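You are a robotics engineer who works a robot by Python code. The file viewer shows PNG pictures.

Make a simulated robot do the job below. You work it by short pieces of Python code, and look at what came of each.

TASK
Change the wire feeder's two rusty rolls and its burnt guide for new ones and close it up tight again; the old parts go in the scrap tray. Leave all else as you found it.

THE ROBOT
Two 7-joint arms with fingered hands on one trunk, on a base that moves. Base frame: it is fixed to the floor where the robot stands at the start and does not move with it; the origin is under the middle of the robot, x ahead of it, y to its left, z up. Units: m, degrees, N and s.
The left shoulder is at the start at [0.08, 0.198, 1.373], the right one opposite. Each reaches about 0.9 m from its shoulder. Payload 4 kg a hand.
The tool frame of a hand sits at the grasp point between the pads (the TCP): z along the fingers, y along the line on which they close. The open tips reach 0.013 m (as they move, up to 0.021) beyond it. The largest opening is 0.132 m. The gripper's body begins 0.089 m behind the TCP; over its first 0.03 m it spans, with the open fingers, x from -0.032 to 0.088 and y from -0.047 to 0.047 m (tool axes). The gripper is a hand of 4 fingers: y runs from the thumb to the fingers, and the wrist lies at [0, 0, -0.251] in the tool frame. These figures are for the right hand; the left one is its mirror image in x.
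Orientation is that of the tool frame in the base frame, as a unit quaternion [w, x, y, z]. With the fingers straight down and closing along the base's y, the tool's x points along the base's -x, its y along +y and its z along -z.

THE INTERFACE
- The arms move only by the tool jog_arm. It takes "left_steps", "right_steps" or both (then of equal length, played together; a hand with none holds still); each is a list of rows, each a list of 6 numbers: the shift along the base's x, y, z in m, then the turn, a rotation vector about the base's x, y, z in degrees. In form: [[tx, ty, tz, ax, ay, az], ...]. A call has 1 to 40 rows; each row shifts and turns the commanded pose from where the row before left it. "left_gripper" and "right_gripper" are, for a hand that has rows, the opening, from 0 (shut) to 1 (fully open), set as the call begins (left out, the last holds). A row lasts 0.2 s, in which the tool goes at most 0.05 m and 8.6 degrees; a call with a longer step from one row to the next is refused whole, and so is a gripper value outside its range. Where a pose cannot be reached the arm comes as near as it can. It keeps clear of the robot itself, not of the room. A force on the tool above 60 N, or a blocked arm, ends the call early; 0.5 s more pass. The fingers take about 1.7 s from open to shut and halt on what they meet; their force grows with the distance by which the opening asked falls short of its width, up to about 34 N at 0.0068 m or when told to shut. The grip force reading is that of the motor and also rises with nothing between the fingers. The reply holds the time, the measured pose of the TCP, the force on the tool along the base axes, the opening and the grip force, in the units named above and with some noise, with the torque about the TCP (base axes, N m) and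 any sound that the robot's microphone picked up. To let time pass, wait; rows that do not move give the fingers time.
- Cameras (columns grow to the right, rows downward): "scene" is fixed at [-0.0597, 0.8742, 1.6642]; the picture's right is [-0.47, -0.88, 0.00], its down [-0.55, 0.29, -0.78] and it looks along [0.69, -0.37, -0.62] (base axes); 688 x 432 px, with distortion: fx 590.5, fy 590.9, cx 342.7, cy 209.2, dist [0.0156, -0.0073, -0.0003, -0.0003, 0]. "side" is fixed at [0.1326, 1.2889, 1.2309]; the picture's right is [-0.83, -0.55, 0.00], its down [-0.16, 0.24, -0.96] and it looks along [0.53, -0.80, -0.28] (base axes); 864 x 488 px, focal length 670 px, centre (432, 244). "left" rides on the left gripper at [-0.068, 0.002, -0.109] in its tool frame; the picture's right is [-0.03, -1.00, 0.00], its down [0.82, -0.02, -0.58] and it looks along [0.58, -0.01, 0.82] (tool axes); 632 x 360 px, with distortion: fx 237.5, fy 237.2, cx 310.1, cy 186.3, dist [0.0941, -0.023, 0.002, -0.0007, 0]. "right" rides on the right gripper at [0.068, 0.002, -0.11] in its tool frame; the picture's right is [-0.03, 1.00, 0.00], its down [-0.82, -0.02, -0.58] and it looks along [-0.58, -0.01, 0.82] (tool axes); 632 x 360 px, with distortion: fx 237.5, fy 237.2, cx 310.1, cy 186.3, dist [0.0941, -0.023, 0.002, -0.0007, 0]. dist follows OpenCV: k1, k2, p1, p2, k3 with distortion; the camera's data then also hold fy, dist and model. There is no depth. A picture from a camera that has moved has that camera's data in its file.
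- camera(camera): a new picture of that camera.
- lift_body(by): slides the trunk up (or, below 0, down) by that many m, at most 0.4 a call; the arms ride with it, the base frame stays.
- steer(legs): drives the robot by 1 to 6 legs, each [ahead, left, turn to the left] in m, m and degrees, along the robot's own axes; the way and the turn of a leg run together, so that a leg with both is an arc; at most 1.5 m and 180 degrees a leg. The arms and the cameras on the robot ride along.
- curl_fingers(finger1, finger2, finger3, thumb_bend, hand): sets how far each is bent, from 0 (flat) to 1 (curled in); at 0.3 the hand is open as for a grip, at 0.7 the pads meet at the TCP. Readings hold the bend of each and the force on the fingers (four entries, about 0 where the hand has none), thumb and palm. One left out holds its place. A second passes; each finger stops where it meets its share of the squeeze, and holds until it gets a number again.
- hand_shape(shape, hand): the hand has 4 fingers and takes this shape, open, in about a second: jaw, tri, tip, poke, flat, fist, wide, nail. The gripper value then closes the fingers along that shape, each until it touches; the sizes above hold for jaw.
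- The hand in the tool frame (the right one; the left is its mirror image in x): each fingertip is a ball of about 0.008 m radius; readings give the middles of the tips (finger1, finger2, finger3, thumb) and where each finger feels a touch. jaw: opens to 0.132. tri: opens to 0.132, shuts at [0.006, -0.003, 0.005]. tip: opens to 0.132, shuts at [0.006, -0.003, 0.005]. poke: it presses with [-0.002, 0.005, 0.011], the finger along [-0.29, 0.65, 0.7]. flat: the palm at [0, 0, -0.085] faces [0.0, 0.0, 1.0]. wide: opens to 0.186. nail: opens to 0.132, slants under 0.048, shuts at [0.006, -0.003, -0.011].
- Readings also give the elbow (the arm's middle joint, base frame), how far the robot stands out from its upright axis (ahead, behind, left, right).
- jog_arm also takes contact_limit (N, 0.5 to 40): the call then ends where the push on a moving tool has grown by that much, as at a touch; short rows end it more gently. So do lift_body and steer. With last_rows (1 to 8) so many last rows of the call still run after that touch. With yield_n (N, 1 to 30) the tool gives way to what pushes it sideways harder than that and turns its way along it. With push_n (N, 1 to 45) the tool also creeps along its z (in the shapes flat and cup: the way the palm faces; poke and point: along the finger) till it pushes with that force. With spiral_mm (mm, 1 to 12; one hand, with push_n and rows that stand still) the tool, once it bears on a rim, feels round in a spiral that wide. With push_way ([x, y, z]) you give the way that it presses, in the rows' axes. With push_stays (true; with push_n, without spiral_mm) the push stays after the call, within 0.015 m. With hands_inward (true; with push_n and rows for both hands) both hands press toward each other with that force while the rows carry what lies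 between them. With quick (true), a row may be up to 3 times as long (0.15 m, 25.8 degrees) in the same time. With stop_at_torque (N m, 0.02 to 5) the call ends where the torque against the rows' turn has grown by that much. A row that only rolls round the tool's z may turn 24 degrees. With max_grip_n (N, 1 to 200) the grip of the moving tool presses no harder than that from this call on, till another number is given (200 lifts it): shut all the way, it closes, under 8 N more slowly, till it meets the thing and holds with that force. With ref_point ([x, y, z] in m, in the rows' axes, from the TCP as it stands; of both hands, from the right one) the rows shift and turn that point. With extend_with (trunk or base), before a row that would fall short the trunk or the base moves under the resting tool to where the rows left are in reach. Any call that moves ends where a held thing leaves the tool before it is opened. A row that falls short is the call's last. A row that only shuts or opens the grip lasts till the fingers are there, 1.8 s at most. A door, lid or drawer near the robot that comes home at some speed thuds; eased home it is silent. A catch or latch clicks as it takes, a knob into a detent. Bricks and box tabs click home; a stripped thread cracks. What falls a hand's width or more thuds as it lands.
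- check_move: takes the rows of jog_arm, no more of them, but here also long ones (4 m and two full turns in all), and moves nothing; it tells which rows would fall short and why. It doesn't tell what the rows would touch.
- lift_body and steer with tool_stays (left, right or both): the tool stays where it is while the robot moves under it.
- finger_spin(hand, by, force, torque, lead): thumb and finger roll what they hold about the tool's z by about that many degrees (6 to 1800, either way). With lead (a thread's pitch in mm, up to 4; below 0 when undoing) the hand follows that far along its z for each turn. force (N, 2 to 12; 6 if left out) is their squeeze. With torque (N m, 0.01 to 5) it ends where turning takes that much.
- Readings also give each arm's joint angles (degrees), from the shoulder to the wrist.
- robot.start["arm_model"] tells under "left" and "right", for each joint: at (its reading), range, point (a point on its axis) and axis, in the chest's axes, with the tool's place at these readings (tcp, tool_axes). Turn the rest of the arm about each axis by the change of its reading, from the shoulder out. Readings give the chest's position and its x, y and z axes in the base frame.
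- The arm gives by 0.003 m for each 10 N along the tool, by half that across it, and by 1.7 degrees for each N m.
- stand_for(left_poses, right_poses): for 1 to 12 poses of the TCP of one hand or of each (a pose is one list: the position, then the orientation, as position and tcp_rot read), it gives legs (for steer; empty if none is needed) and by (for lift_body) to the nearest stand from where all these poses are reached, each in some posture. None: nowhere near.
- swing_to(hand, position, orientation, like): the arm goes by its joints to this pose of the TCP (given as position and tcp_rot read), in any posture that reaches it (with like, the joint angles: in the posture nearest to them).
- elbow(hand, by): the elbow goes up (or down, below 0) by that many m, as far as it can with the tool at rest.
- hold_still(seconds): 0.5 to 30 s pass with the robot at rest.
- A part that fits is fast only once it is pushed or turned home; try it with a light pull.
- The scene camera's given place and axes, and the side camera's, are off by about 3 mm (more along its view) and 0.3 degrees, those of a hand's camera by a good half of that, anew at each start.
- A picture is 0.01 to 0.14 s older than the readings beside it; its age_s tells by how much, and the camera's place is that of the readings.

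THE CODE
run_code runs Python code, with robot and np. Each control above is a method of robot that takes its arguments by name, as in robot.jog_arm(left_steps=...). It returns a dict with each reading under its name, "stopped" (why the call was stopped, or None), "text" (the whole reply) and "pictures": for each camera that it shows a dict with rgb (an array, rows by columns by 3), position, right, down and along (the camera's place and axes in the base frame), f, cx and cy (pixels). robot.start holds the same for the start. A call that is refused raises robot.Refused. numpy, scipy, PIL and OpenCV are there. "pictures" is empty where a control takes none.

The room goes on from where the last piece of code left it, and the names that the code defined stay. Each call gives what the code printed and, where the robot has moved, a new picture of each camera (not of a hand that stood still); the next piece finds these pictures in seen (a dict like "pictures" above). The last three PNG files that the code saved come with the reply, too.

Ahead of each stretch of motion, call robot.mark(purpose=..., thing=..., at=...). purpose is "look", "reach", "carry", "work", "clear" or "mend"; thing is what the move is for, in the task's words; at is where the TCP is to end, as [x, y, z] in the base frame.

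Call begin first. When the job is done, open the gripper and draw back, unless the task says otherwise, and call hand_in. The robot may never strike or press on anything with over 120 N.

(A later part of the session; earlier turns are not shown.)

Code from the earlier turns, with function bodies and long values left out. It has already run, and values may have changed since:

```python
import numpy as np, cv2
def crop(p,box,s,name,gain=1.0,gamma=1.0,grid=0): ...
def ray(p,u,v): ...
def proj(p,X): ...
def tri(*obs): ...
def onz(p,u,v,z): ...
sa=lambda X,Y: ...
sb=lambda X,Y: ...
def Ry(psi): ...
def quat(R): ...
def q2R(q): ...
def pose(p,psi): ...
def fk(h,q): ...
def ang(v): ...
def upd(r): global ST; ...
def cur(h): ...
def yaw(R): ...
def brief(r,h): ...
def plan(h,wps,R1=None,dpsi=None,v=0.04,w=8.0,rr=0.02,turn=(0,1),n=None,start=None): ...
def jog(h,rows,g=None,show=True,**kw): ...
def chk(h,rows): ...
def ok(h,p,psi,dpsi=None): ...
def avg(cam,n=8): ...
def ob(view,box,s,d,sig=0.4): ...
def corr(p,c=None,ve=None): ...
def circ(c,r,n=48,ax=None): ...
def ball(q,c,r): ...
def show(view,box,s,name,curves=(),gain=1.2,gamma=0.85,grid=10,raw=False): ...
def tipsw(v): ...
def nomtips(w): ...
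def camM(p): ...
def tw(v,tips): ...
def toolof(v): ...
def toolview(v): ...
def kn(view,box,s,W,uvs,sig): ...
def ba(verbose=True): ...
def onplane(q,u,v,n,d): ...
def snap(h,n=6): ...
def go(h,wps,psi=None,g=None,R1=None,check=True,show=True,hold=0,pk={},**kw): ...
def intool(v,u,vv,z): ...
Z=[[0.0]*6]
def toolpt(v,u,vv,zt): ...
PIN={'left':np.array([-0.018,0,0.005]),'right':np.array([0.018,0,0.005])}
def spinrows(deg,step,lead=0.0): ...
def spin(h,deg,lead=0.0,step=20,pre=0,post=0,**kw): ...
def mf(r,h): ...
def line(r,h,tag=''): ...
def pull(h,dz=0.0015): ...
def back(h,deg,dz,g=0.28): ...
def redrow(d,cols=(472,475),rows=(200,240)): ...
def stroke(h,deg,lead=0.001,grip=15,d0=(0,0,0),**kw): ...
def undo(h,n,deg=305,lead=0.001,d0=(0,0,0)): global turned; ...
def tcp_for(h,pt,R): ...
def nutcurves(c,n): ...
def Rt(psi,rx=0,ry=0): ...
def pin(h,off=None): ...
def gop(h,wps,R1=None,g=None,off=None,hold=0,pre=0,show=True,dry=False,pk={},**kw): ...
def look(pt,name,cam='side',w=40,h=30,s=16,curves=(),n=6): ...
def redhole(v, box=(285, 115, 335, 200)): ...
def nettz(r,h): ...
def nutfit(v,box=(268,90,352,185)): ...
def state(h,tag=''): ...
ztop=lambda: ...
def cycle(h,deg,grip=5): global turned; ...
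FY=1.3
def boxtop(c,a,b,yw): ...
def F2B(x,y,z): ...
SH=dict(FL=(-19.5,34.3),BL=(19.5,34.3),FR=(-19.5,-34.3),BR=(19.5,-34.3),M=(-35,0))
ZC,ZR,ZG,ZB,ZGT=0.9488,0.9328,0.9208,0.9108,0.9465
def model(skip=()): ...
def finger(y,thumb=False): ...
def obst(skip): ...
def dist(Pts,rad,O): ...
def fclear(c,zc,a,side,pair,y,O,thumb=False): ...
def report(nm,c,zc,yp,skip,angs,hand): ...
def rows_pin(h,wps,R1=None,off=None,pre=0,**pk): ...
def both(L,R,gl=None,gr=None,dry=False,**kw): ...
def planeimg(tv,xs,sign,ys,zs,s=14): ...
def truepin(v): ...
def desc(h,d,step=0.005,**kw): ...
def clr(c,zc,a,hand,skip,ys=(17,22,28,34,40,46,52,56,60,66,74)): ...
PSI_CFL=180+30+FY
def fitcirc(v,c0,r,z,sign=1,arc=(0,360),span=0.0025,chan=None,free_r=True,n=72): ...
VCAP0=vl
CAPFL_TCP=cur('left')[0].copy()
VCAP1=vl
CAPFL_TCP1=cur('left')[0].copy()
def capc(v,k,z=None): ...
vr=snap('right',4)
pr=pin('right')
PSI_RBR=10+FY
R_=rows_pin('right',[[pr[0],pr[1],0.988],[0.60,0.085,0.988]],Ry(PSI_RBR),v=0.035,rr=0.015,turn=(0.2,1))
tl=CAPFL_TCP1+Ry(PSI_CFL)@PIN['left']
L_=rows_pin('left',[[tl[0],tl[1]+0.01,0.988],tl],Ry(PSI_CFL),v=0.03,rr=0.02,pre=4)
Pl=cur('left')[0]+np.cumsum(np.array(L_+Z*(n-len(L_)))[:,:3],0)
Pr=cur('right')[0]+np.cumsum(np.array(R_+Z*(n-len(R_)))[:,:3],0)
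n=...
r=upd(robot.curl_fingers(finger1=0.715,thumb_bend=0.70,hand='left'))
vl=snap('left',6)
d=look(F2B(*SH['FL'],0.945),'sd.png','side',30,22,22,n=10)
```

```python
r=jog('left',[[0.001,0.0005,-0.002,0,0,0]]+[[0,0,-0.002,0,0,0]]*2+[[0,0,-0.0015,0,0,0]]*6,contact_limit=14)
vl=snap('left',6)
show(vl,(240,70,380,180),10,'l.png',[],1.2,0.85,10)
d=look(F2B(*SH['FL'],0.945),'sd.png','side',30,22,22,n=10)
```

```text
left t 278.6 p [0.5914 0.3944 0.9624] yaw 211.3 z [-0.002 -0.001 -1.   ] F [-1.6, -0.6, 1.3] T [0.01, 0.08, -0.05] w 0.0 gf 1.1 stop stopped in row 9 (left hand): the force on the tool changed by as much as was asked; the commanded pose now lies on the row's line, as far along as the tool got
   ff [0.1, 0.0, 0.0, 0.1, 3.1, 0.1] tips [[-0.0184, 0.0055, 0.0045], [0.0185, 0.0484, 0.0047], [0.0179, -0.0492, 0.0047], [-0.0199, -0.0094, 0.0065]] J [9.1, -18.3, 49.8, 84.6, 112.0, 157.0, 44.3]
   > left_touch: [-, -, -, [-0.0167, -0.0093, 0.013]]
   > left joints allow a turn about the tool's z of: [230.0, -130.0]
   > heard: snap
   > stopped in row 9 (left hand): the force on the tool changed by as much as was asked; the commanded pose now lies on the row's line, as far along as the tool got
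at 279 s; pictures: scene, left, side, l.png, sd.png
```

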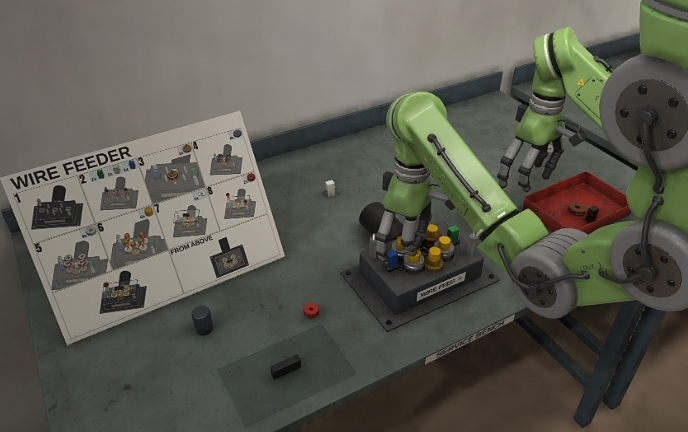

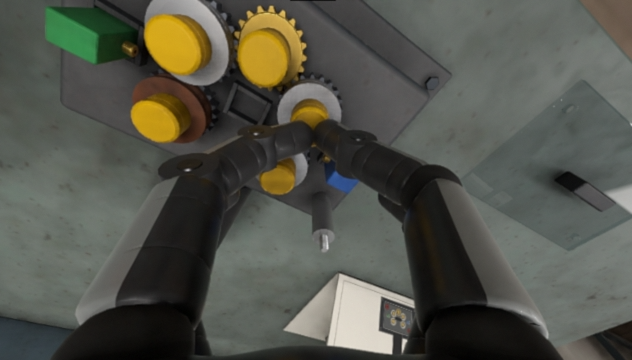

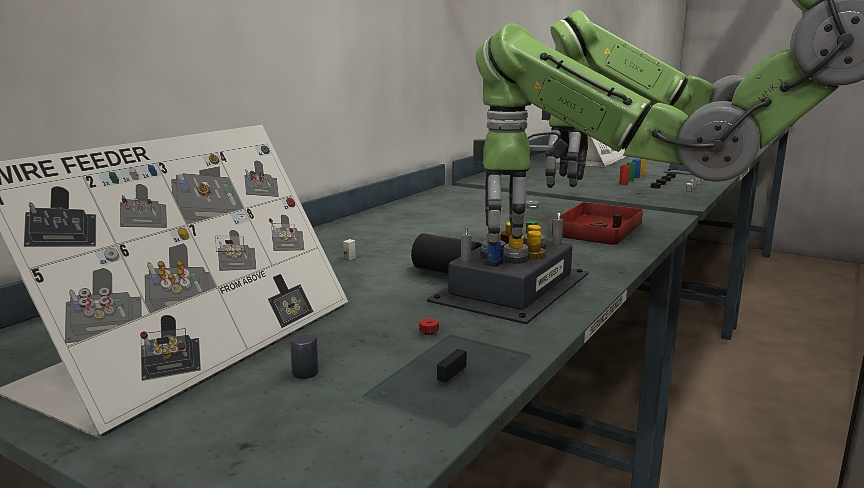

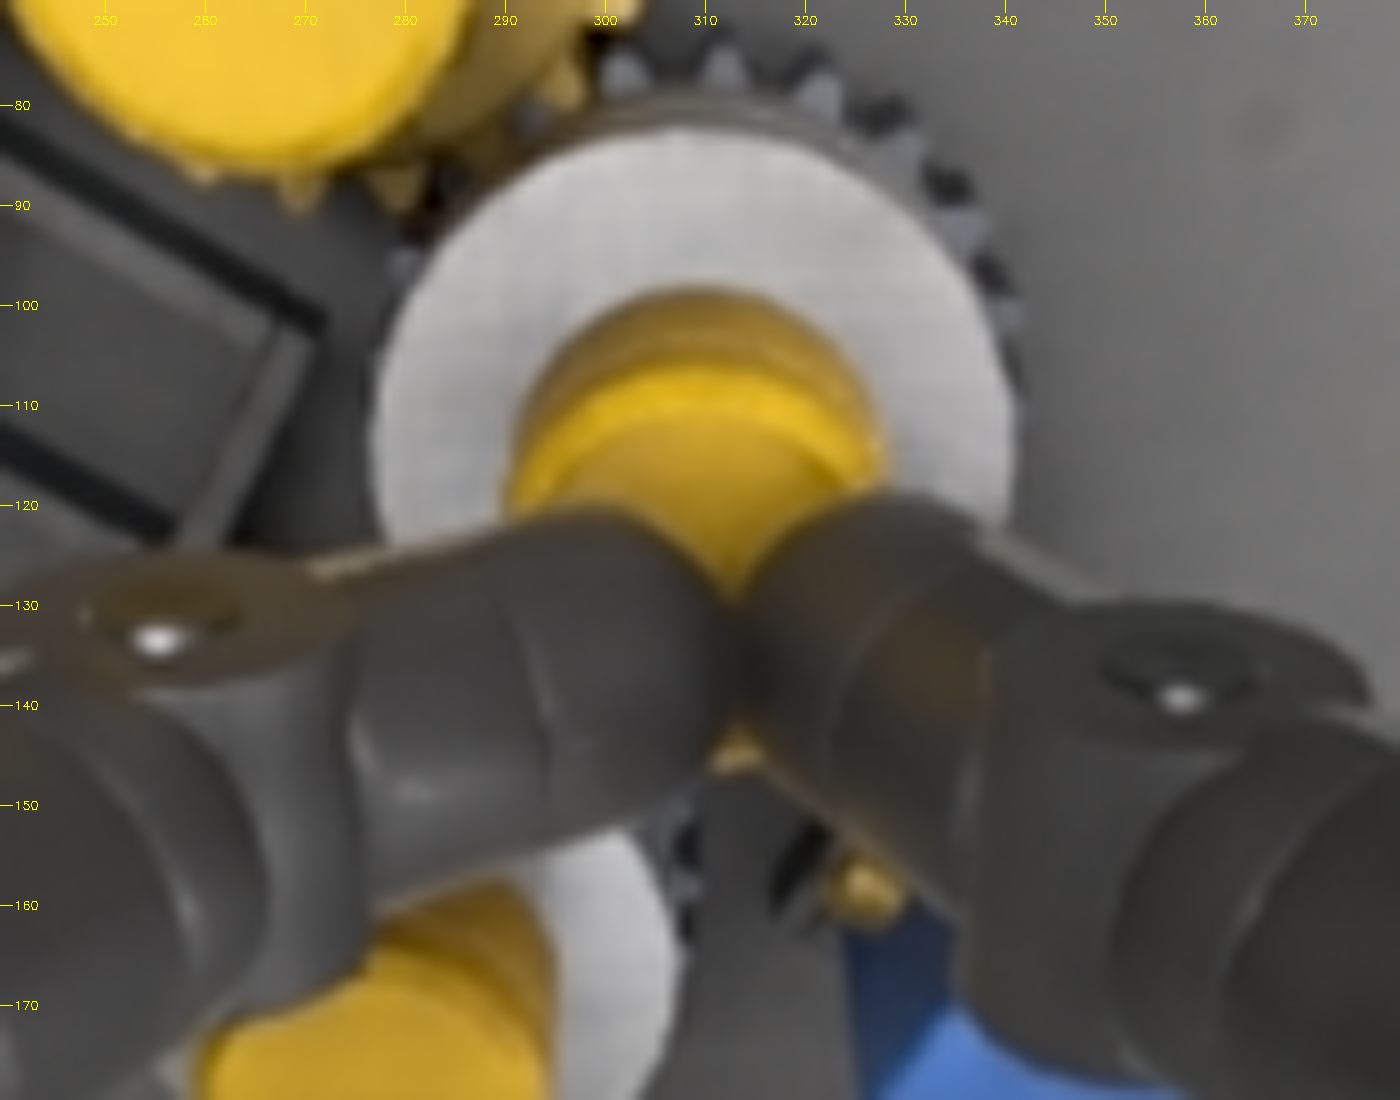

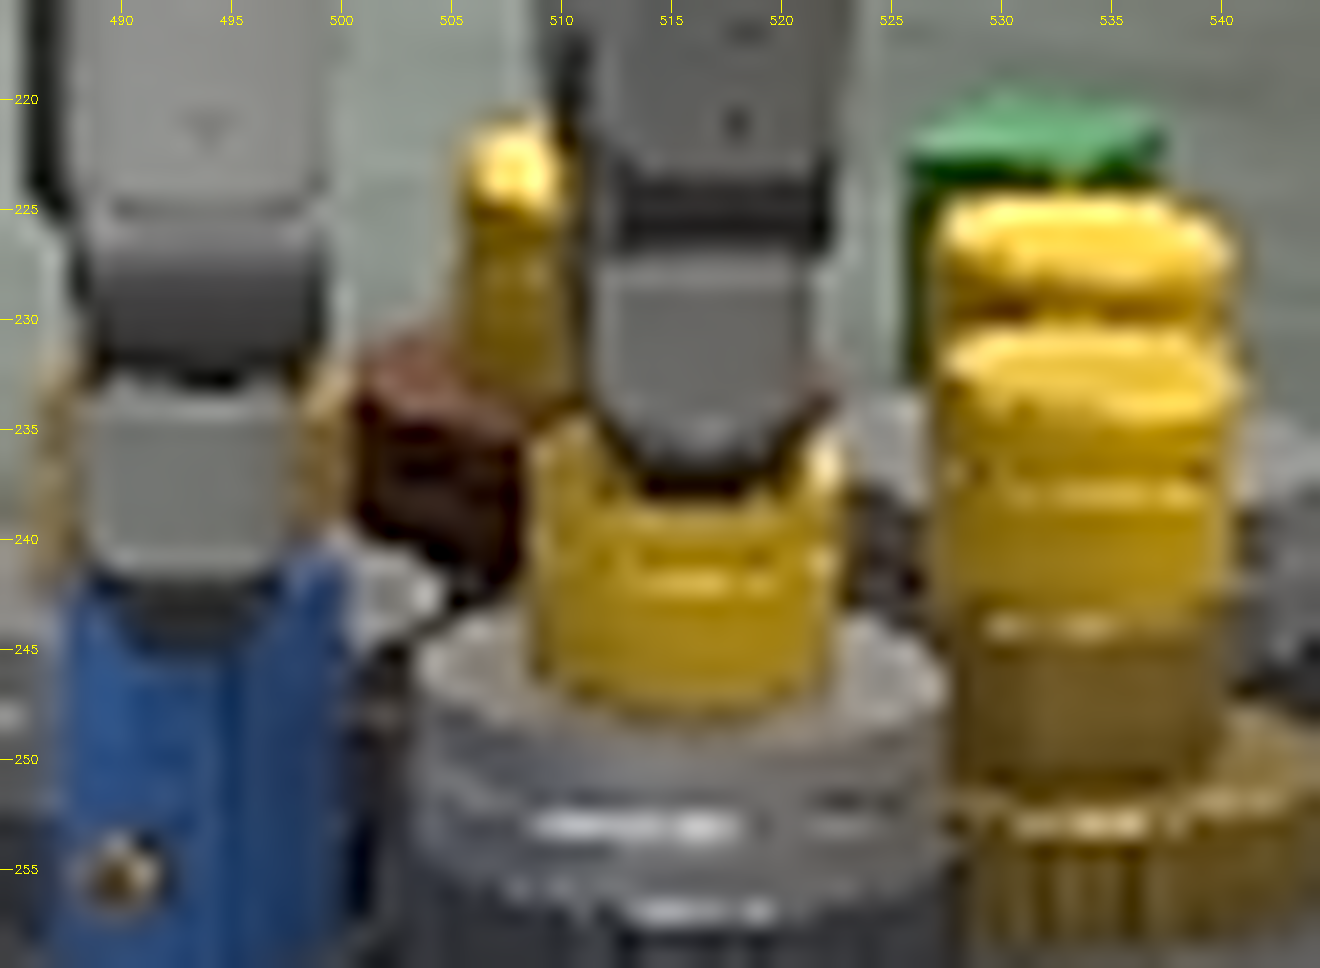

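```python
for a in(-5,0,5,10): clr(SH['BR'],43,a,'left',('guide','capBR'),ys=(14,17,20,23,26,29,32))
for a in(0,5,10,15): clr(SH['BR'],29,a,'right',('guide','capBR','rollBR'),ys=(22,24,26,28,30,32,34))
```

```text
a -5 y     14  17  20  23  26  29  32
   pair 0 side +1   3   3   3   4   6   8  10
   pair 0 side -1   3   3   3   2   2   2   2
   pair 1 side +1  15  15  15  15  15  15  15
   pair 1 side -1  15  15  15  15  15  15  15
a 0 y     14  17  20  23  26  29  32
   pair 0 side +1   3   3   3   4   6   8  10
   pair 0 side -1   3   3   3   4   5   5   5
   pair 1 side +1  15  15  15  15  15  15  15
   pair 1 side -1  15  15  15  15  15  15  15
a 5 y     14  17  20  23  26  29  32
   pair 0 side +1   3   3   3   4   6   8  10
   pair 0 side -1   3   3   3   4   6   8   8
   pair 1 side +1  15  15  15  15  15  15  15
   pair 1 side -1  15  15  15  15  15  15  15
a 10 y     14  17  20  23  26  29  32
   pair 0 side +1   3   3   3   4   6   8  10
   pair 0 side -1   3   3   3   4   6   8  10
   pair 1 side +1  15  15  15  15  15  15  15
   pair 1 side -1  15  15  15  15  15  15  15
a 0 y     22  24  26  28  30  32  34
   pair 0 side +1   1   1   2   4   4   3   2
   pair 0 side -1   1   1   2   4   4   4   4
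   pair 1 side +1  15  15  15  15  15  15  15
   pair 1 side -1  15  15  15  15  15  15  15
a 5 y     22  24  26  28  30  32  34
   pair 0 side +1   1   1   2   4   5   4   3
   pair 0 side -1   1   1   2   4   5   7   7
   pair 1 side +1  15  15  15  15  15  15  15
   pair 1 side -1  15  15  15  15  15  15  15
a 10 y     22  24  26  28  30  32  34
   pair 0 side +1   1   1   2   4   5   5   4
   pair 0 side -1   1   1   2   4   5   7   8
   pair 1 side +1  15  15  15  14  13  12  11
   pair 1 side -1  15  15  15  15  15  15  15
a 15 y     22  24  26  28  30  32  34
   pair 0 side +1   1   1   2   4   5   5   5
   pair 0 side -1   1   1   2   4   5   7   8
   pair 1 side +1  13  12  11  10   9   8   7
   pair 1 side -1  15  15  15  15  15  15  15
at 279 s; pictures: none, as the robot has not moved
```

```python
PSI_CBR=190+FY
pl=pin('left');tb=np.array([0.6157,0.3173])
robot.mark(purpose='reach',thing='cap of the back-right rusty roll',at=[0.633,0.321,0.949])
r=gop('left',[[pl[0],pl[1],0.974],[tb[0],tb[1],0.974],[tb[0],tb[1],0.966]],Ry(PSI_CBR),g=0.28,pk=dict(v=0.02,rr=0.01,turn=(0.1,0.9)))
vl=snap('left',8)
cc={k:capc(vl,k) for k in SH};print({k:(v_[0][:2].round(4).tolist(),round(v_[1],4)) for k,v_ in cc.items()},truepin(vl),pin('left'))
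show(vl,(220,40,400,180),8,'l.png',[circ(cc['BR'][0],cc['BR'][1])],1.2,0.85,10)
```

```text
left t 280.7 p [0.6336 0.3203 0.9696] yaw 191.6 z [-0.002  0.004 -1.   ] F [-0.3, -0.1, -0.1] T [-0.05, -0.01, 0.02] w 0.0371 gf 0.0 stop None
   ff [0.0, 0.0, 0.1, 0.1, 0.0, 0.0] tips [[-0.0177, 0.0272, 0.0058], [0.0182, 0.0277, 0.0053], [0.0184, -0.0273, 0.0052], [-0.019, -0.0261, 0.005]] J [-2.8, -11.0, 49.7, 76.9, 113.2, 155.5, 37.7]
   > left joints allow a turn about the tool's z of: [230.0, -140.0]
{'FL': ([0.5748, 0.3853], np.float64(0.0109)), 'BL': ([0.6141, 0.386], np.float64(0.0114)), 'FR': ([0.5765, 0.3179], np.float64(0.0106)), 'BR': ([0.6152, 0.3188], np.float64(0.0108)), 'M': ([0.5601, 0.3513], np.float64(0.0109))} [0.6139 0.3184 0.9648] [0.616  0.3167 0.9646]
at 281 s; pictures: scene, left, side, l.png
```

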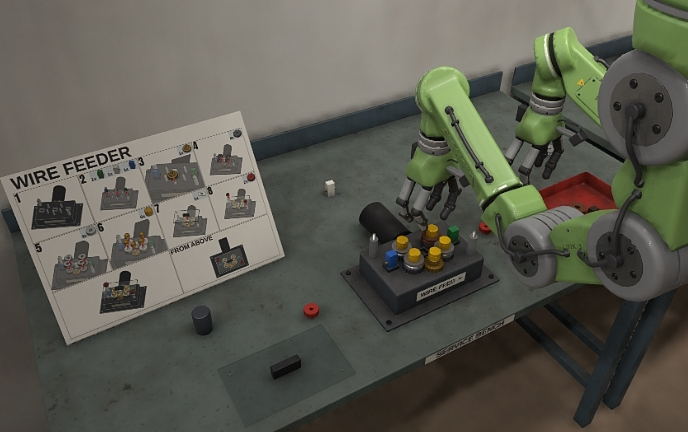

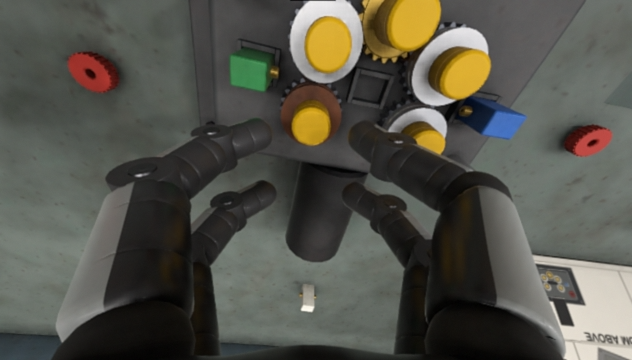

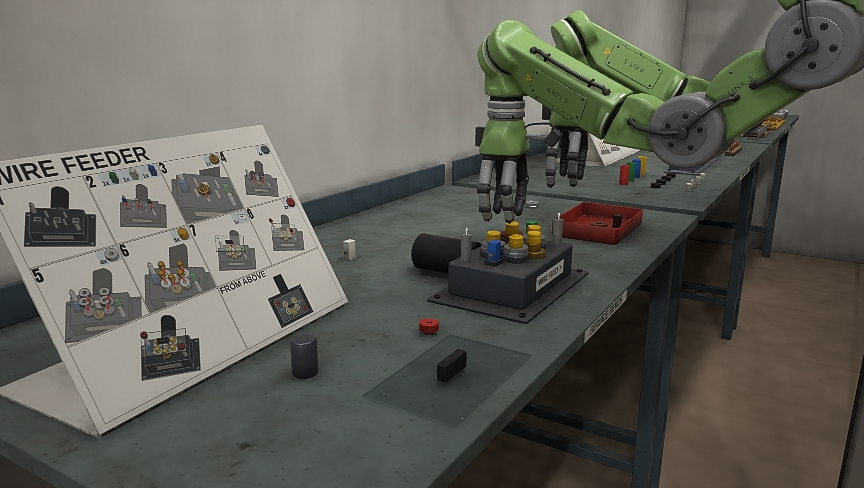

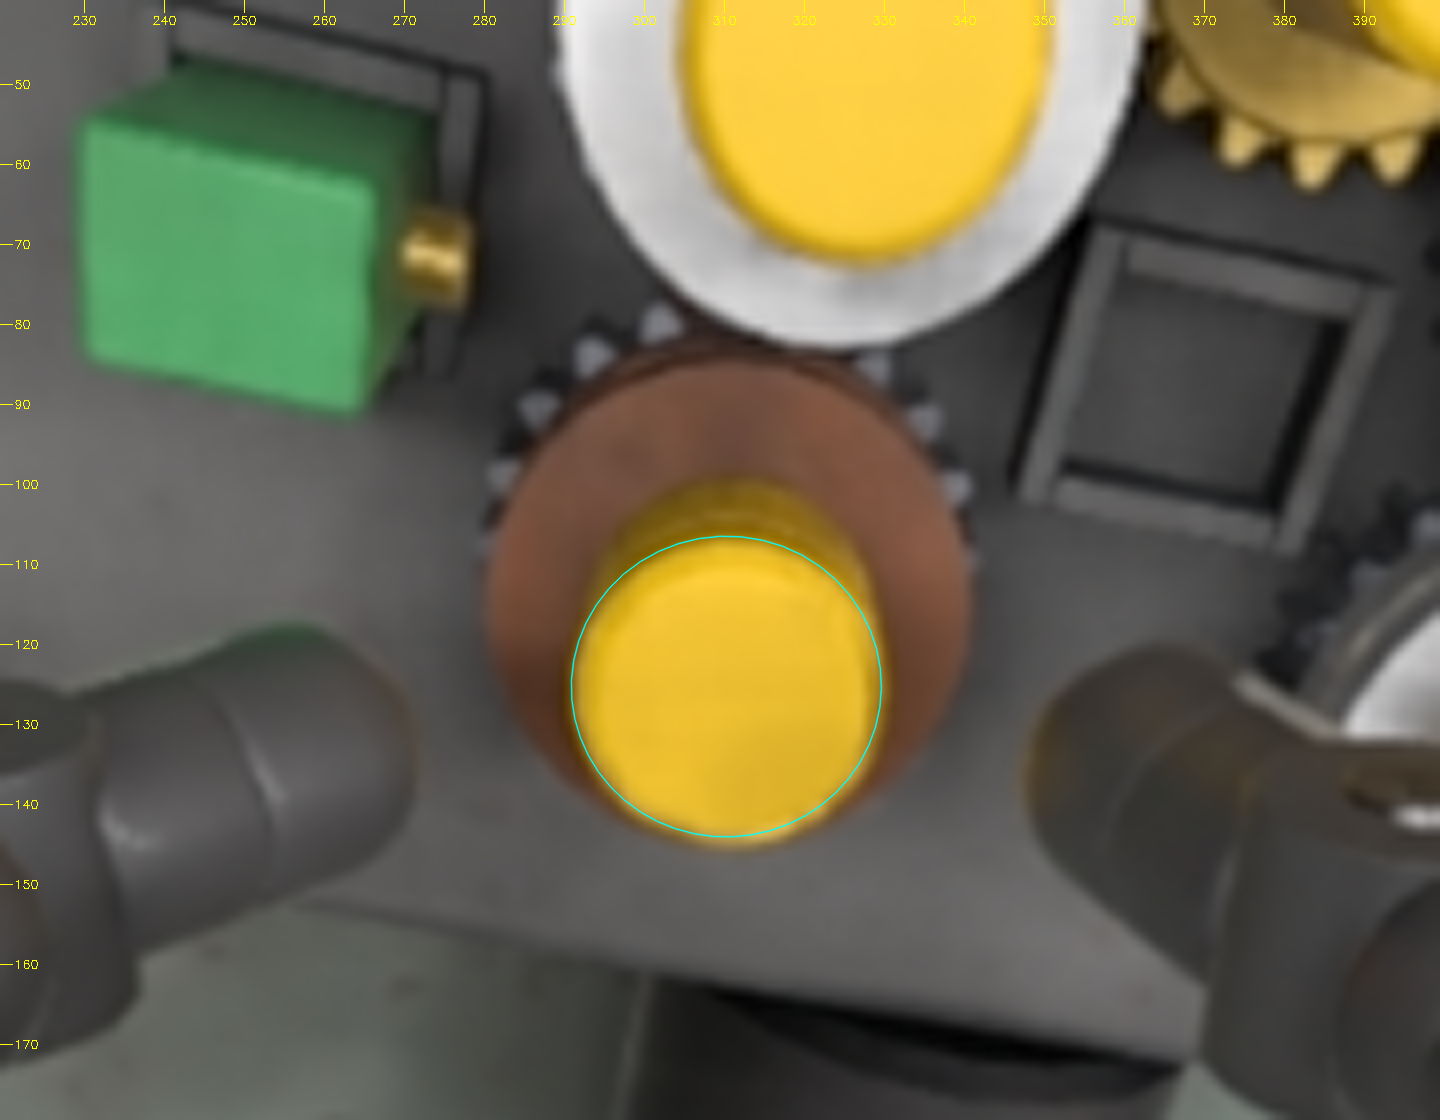

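```python
d=np.array([0.0016,0.0005,0.9438-0.9648])
r=gop('left',[pin('left')+[d[0],d[1],-0.008],pin('left')+d],Ry(PSI_CBR),pk=dict(v=0.007,rr=0.003))
vl=snap('left',8);c,r_,e=capc(vl,'BR');p,R=toolof(vl);print(c,r_,e,R.T@(c-p))
show(vl,(240,90,380,180),10,'l.png',[],1.2,0.85,10)
```

```text
left t 282.2 p [0.6349 0.3206 0.9494] yaw 191.1 z [ 0.004  0.    -1.   ] F [0.0, -0.2, 0.4] T [-0.02, -0.02, -0.03] w 0.0371 gf 0.1 stop None
   ff [0.0, 0.1, 0.1, 0.0, 0.1, 0.0] tips [[-0.0177, 0.0272, 0.0058], [0.0182, 0.0277, 0.0053], [0.0184, -0.0273, 0.0052], [-0.019, -0.0261, 0.005]] J [-2.5, -8.8, 42.9, 79.8, 118.3, 149.8, 41.9]
   > left joints allow a turn about the tool's z of: [230.0, -140.0]
[0.6149 0.3184 0.9488] 0.01090919419912525 0.07138550124376977 [-0.0185  0.0001  0.0017]
at 282 s; pictures: scene, left, side, l.png
```

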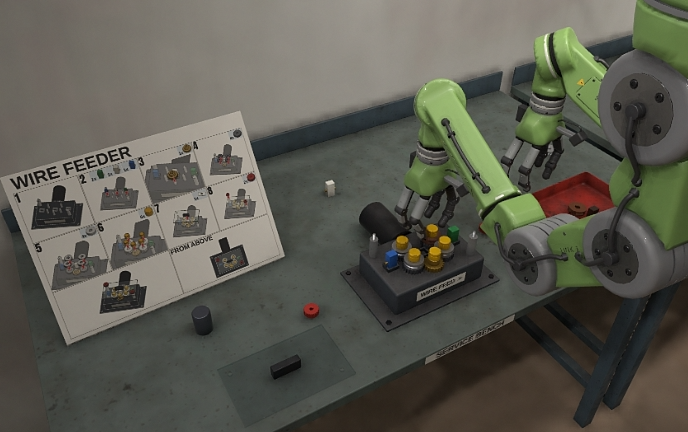

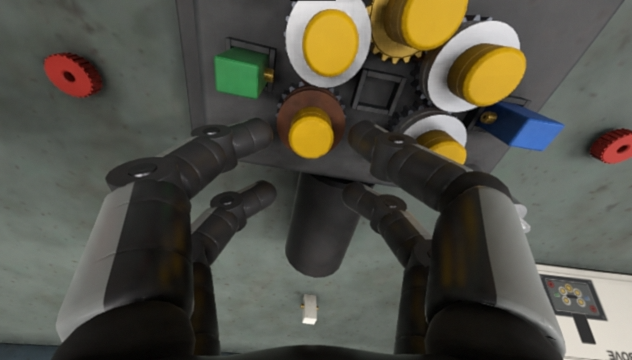

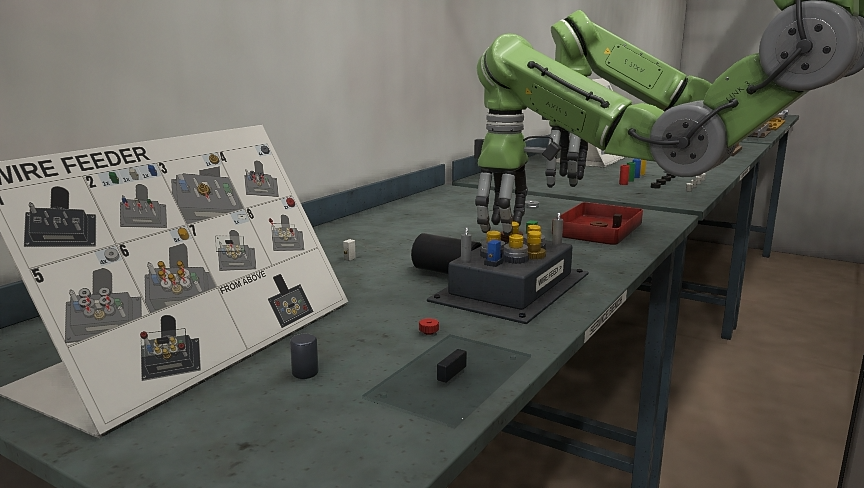

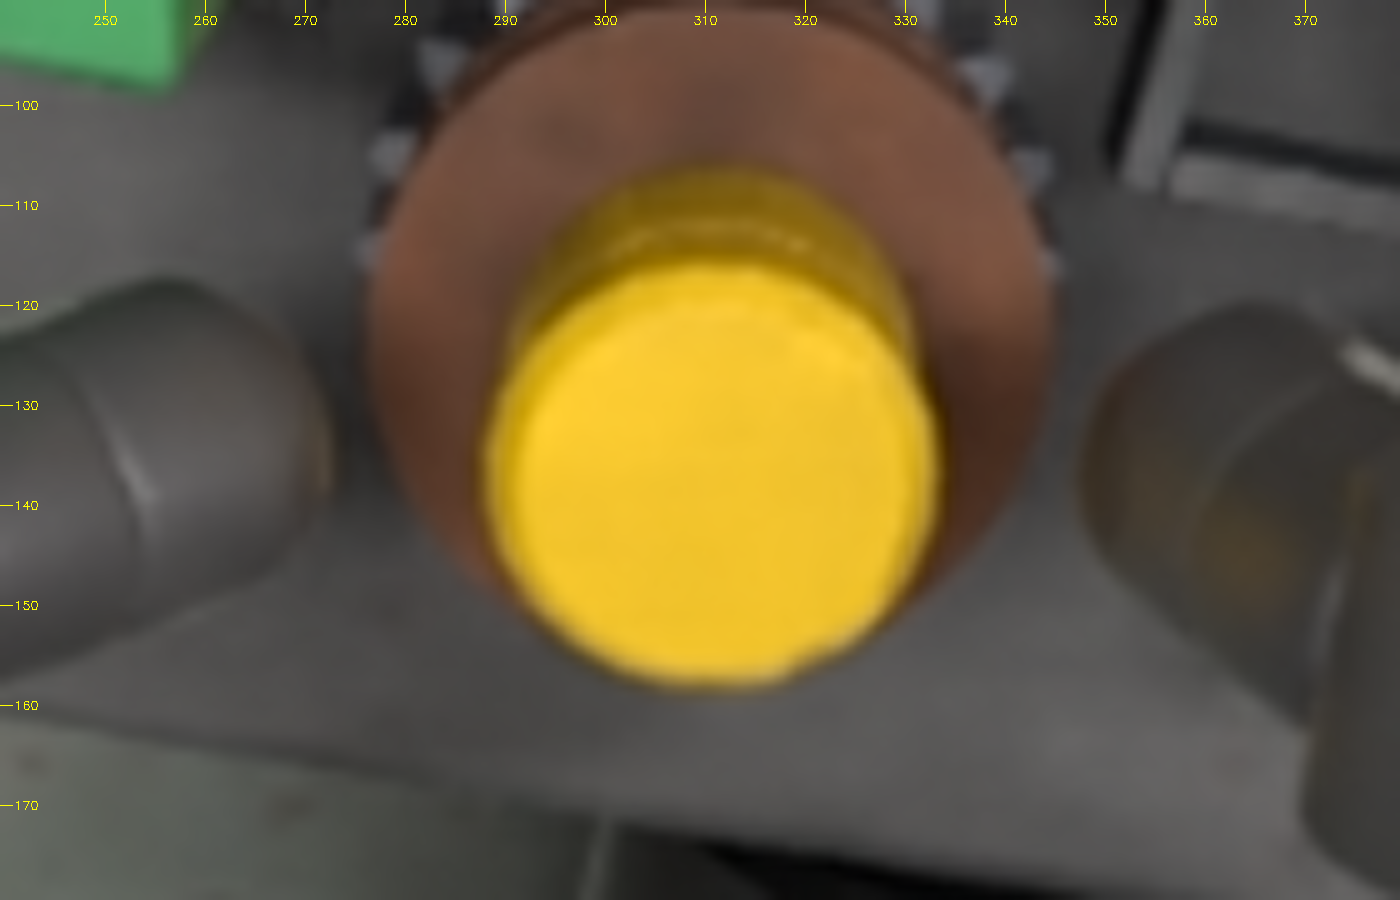

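```python
robot.mark(purpose='work',thing='cap of the back-right rusty roll',at=[0.6349,0.3206,0.956])
r=jog('left',Z,g=0.05,max_grip_n=12)
VCB0=snap('left',8);CAPBR_TCP=cur('left')[0].copy()
r=jog('left',[[0,0,0.002,0,0,0]]*3+[[0,0,0.001,0,0,0]],contact_limit=18)
vl=snap('left',6)
show(vl,(240,90,380,180),10,'l.png',[],1.2,0.85,10)
```

```text
left t 283.5 p [0.6347 0.3209 0.9496] yaw 191.0 z [ 0.004  0.002 -1.   ] F [0.2, 0.9, 0.8] T [0.02, 0.02, 0.0] w 0.0113 gf 11.9 stop None
   ff [12.1, 0.1, 0.0, 0.0, 12.9, 0.0] tips [[-0.0189, 0.0155, 0.0061], [0.0179, 0.0058, 0.0019], [0.0173, -0.0049, 0.0024], [-0.0193, -0.016, 0.0059]] J [-2.5, -8.8, 42.9, 79.7, 118.2, 149.9, 41.8]
   > left_mean force: [-0.14, 0.5, 0.65]
   > left_touch: [[-0.0191, 0.0107, 0.0064], -, -, [-0.0183, -0.0113, 0.0063]]
   > right_mean force: [0.02, 0.0, 0.12]
   > left joints allow a turn about the tool's z of: [230.0, -140.0]
left t 284.8 p [0.6345 0.3202 0.9563] yaw 191.1 z [ 0.006  0.001 -1.   ] F [0.0, 0.0, -0.7] T [0.0, 0.01, 0.0] w 0.0112 gf 11.6 stop None
   ff [12.2, 0.1, 0.0, 0.1, 12.3, 0.1] tips [[-0.0189, 0.0155, 0.0061], [0.0179, 0.0058, 0.0019], [0.0173, -0.0049, 0.0024], [-0.0193, -0.016, 0.0059]] J [-2.5, -9.3, 44.5, 79.3, 117.0, 151.4, 40.6]
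   > left_touch: [[-0.018, 0.0108, 0.0066], -, -, [-0.0185, -0.0113, 0.0062]]
   > left joints allow a turn about the tool's z of: [230.0, -140.0]
   > heard: pop
at 285 s; pictures: scene, left, side, l.png
```

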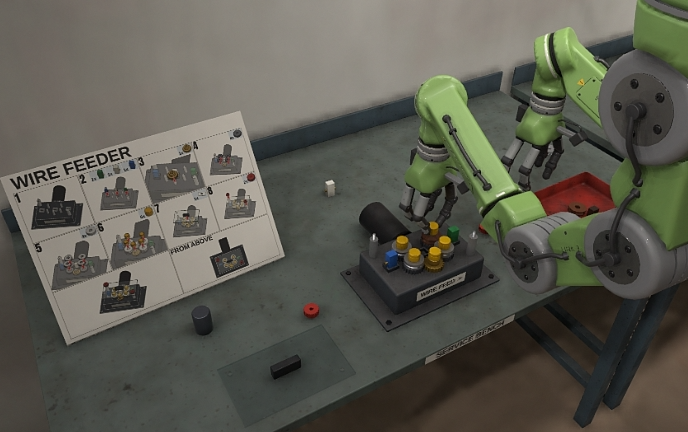

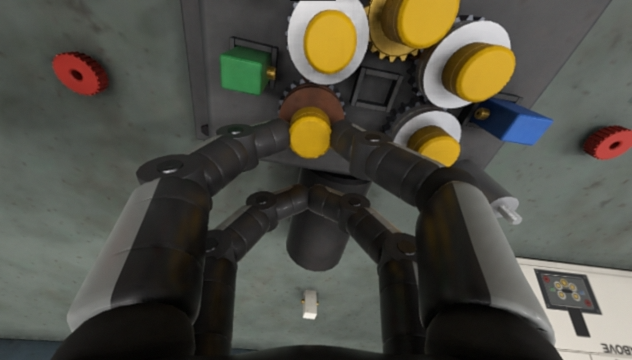

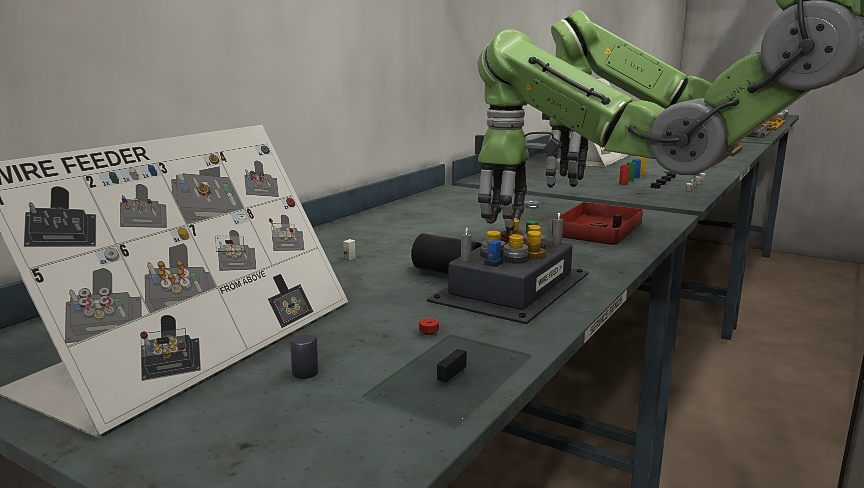

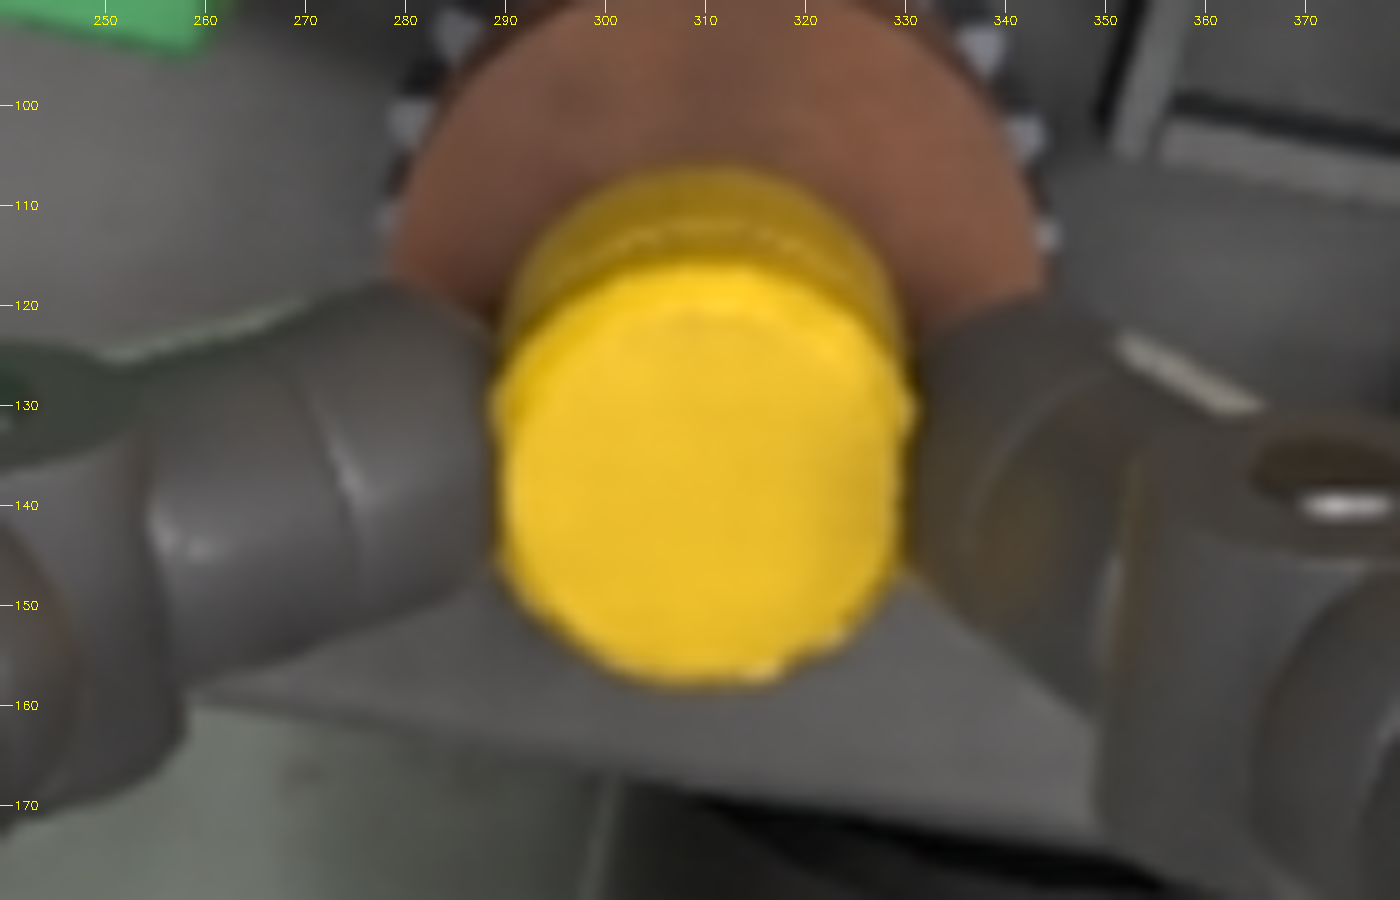

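```python
robot.mark(purpose='carry',thing='cap of the back-right rusty roll',at=[0.6347,0.3207,0.970])
r=jog('left',[[0,0,0.002,0,0,0],[0,0,0.004,0,0,0],[0,0,0.005,0,0,0],[0,0,0.003,0,0,0]],max_grip_n=4)
vl=snap('left',8);VCB1=vl;CAPBR_TCP1=cur('left')[0].copy()
def heldrel(v_,ztool,keys=('FR','M','FL'),x=-0.0185):
    cc=np.array([capc(v_,k)[0][:2] for k in keys]);p,R=toolof(v_)
    zt=p+R@[x,0,ztool];c,r_,e,n=fitcirc(v_,zt,0.0108,zt[2],chan=(0.5,0.5,-1),span=0.002)
    print(cc.round(4).tolist(),'held',c,round(r_,5),'rel',(c[:2]-cc.mean(0)).round(4),R.T@(c-p));return c[:2]-cc.mean(0)
relB0=heldrel(VCB0,0.001,('FR','FL'));relB1=heldrel(VCB1,0.001,('FR','FL'))
print(robot.start['arm_model']['left'])
```

```text
left t 286.1 p [0.6333 0.3205 0.9696] yaw 191.0 z [ 0.006  0.001 -1.   ] F [-0.4, 0.2, -0.8] T [-0.05, 0.01, -0.01] w 0.0128 gf 4.2 stop None
   ff [5.9, 0.0, 0.0, 0.1, 6.1, 0.1] tips [[-0.018, 0.0173, 0.0058], [0.0186, 0.0078, 0.0027], [0.0178, -0.0066, 0.0024], [-0.0193, -0.016, 0.0059]] J [-2.4, -10.7, 48.8, 77.7, 113.9, 154.9, 37.4]
   > left_touch: [[-0.0188, 0.0104, 0.0071], -, -, [-0.0183, -0.0095, 0.0062]]
   > left joints allow a turn about the tool's z of: [230.0, -140.0]
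[[0.576, 0.3174], [0.5745, 0.3854]] held [0.6146 0.3182 0.9496] 0.01073 rel [ 0.0393 -0.0332] [-0.0188  0.0005  0.001 ]
[[0.5769, 0.3174], [0.5752, 0.3854]] held [0.6151 0.3178 0.9697] 0.01066 rel [ 0.039  -0.0335] [-0.0189  0.0008  0.001 ]
{'at': [-11.74, -50.58, 86.14, 80.13, 113.27, 155.72, -144.99], 'range': [[-107.0, 107.0], [-66.0, 124.0], [-26.0, 95.0], [2.0, 147.0], [-164.0, 164.0], [-164.0, 164.0], [-172.0, 172.0]], 'point': [[0.0789, 0.1976, 0.1002], [0.079, 0.1976, 0.0002], [-0.048, 0.224, -0.1066], [0.0765, 0.1982, -0.2221], [0.1779, 0.1771, -0.2122], [0.3609, 0.1391, -0.1221], [0.3609, 0.1391, -0.1921]], 'axis': [[-0.0007, 0.0001, 1.0], [-0.2034, -0.9791, -0.0001], [-0.2034, -0.9791, -0.0001], [-0.2034, -0.9791, -0.0001], [-0.882, 0.1833, -0.4342], [-0.7097, 0.4968, 0.4995], [-0.0009, 0.0001, 1.0]], 'slides': [False, False, False, False, False, False, False], 'tcp': [0.3611, 0.139, -0.3735], 'tool_axes': [[-1.0, 0.0001, -0.0009], [0.0001, 1.0, -0.0001], [0.0009, -0.0001, -1.0]]}
at 286 s; pictures: scene, left, side
```

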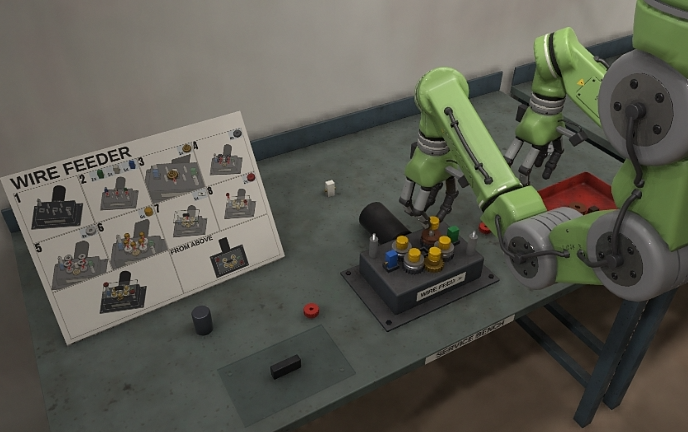

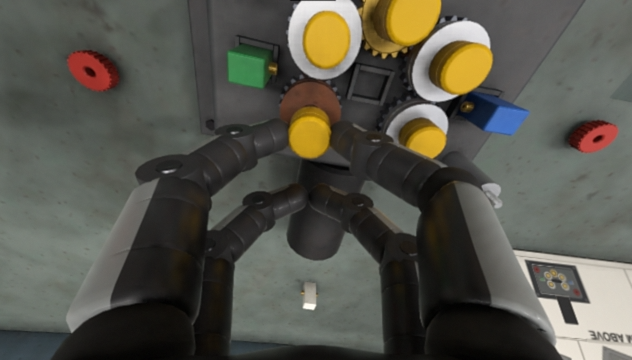

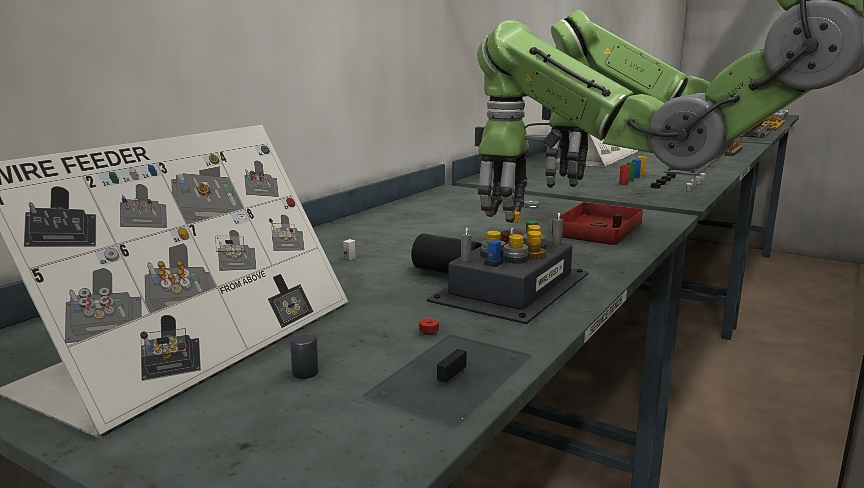

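```python
pl=pin('left');pr=pin('right');tb=np.array([0.6162,0.3172])
L_=rows_pin('left',[[pl[0],pl[1]+0.005,0.99],[0.61,0.565,0.99]],Ry(PSI_CBR),v=0.035,rr=0.02)
R_=rows_pin('right',[[tb[0],tb[1]-0.02,0.988],[tb[0],tb[1],0.972]],Ry(PSI_RBR),v=0.035,rr=0.02,pre=2)
n=max(len(L_),len(R_))
Pl=cur('left')[0]+np.cumsum(np.array(L_+Z*(n-len(L_)))[:,:3],0);Pr=cur('right')[0]+np.cumsum(np.array(R_+Z*(n-len(R_)))[:,:3],0)
print(np.linalg.norm(Pl-Pr,axis=1).round(3))
robot.mark(purpose='reach',thing='back-right rusty roll',at=Pr[-1].tolist())
r=both(L_,R_,gr=0.35);print(r['right_fingertips'])
vr=snap('right',8);VSH_BR=vr
c,r_,e,n=fitcirc(vr,tb,0.0185,ZR,chan=(1,0,-1),arc=(-80,100));print(c,r_,e,n,'true pin',truepin(vr),'read pin',pin('right'))
cs,rs,e,n=fitcirc(vr,c,0.0038,0.944,span=0.0015);print(cs,rs,e)
print({k:capc(vr,k)[0][:2].round(4).tolist() for k in('FR','M','FL')})
show(vr,(220,40,400,170),8,'r.png',[circ(c,r_),circ(cs,rs)],1.3,0.8,10)
```

```text
[0.235 0.244 0.272 0.289 0.292 0.296 0.299 0.303 0.293 0.269 0.253 0.249]
L t 289.7 [0.63   0.5682 0.9953] yaw 191 F [1.1, 0.0, -0.5] mean None T [0.02, 0.02, 0.0] ff [5.3, 0.0, 0.1, 0.1, 5.3, 0.1] J7 8.2  []
R t 289.7 [0.6344 0.3196 0.977 ] yaw 11 F [-0.1, 0.3, -0.4] mean None T [0.02, 0.01, 0.0] ff [0.0, 0.0, 0.0, 0.0, 0.0, 0.1] J7 69.2  []
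[[0.0184, 0.0302, 0.0046], [-0.0189, 0.0308, 0.005], [-0.018, -0.031, 0.005], [0.0186, -0.0311, 0.0048]]
[0.6153 0.3168 0.9328] 0.01847100189493747 0.050298447750523126 72 true pin [0.615  0.3163 0.9712] read pin [0.6168 0.316  0.972 ]
[0.6147 0.3167 0.944 ] 0.0036869678188192635 0.05933125635218116
{'FR': [0.5766, 0.3155], 'M': [0.56, 0.3487], 'FL': [0.5744, 0.3828]}
at 290 s; pictures: scene, right, left, side, r.png
```

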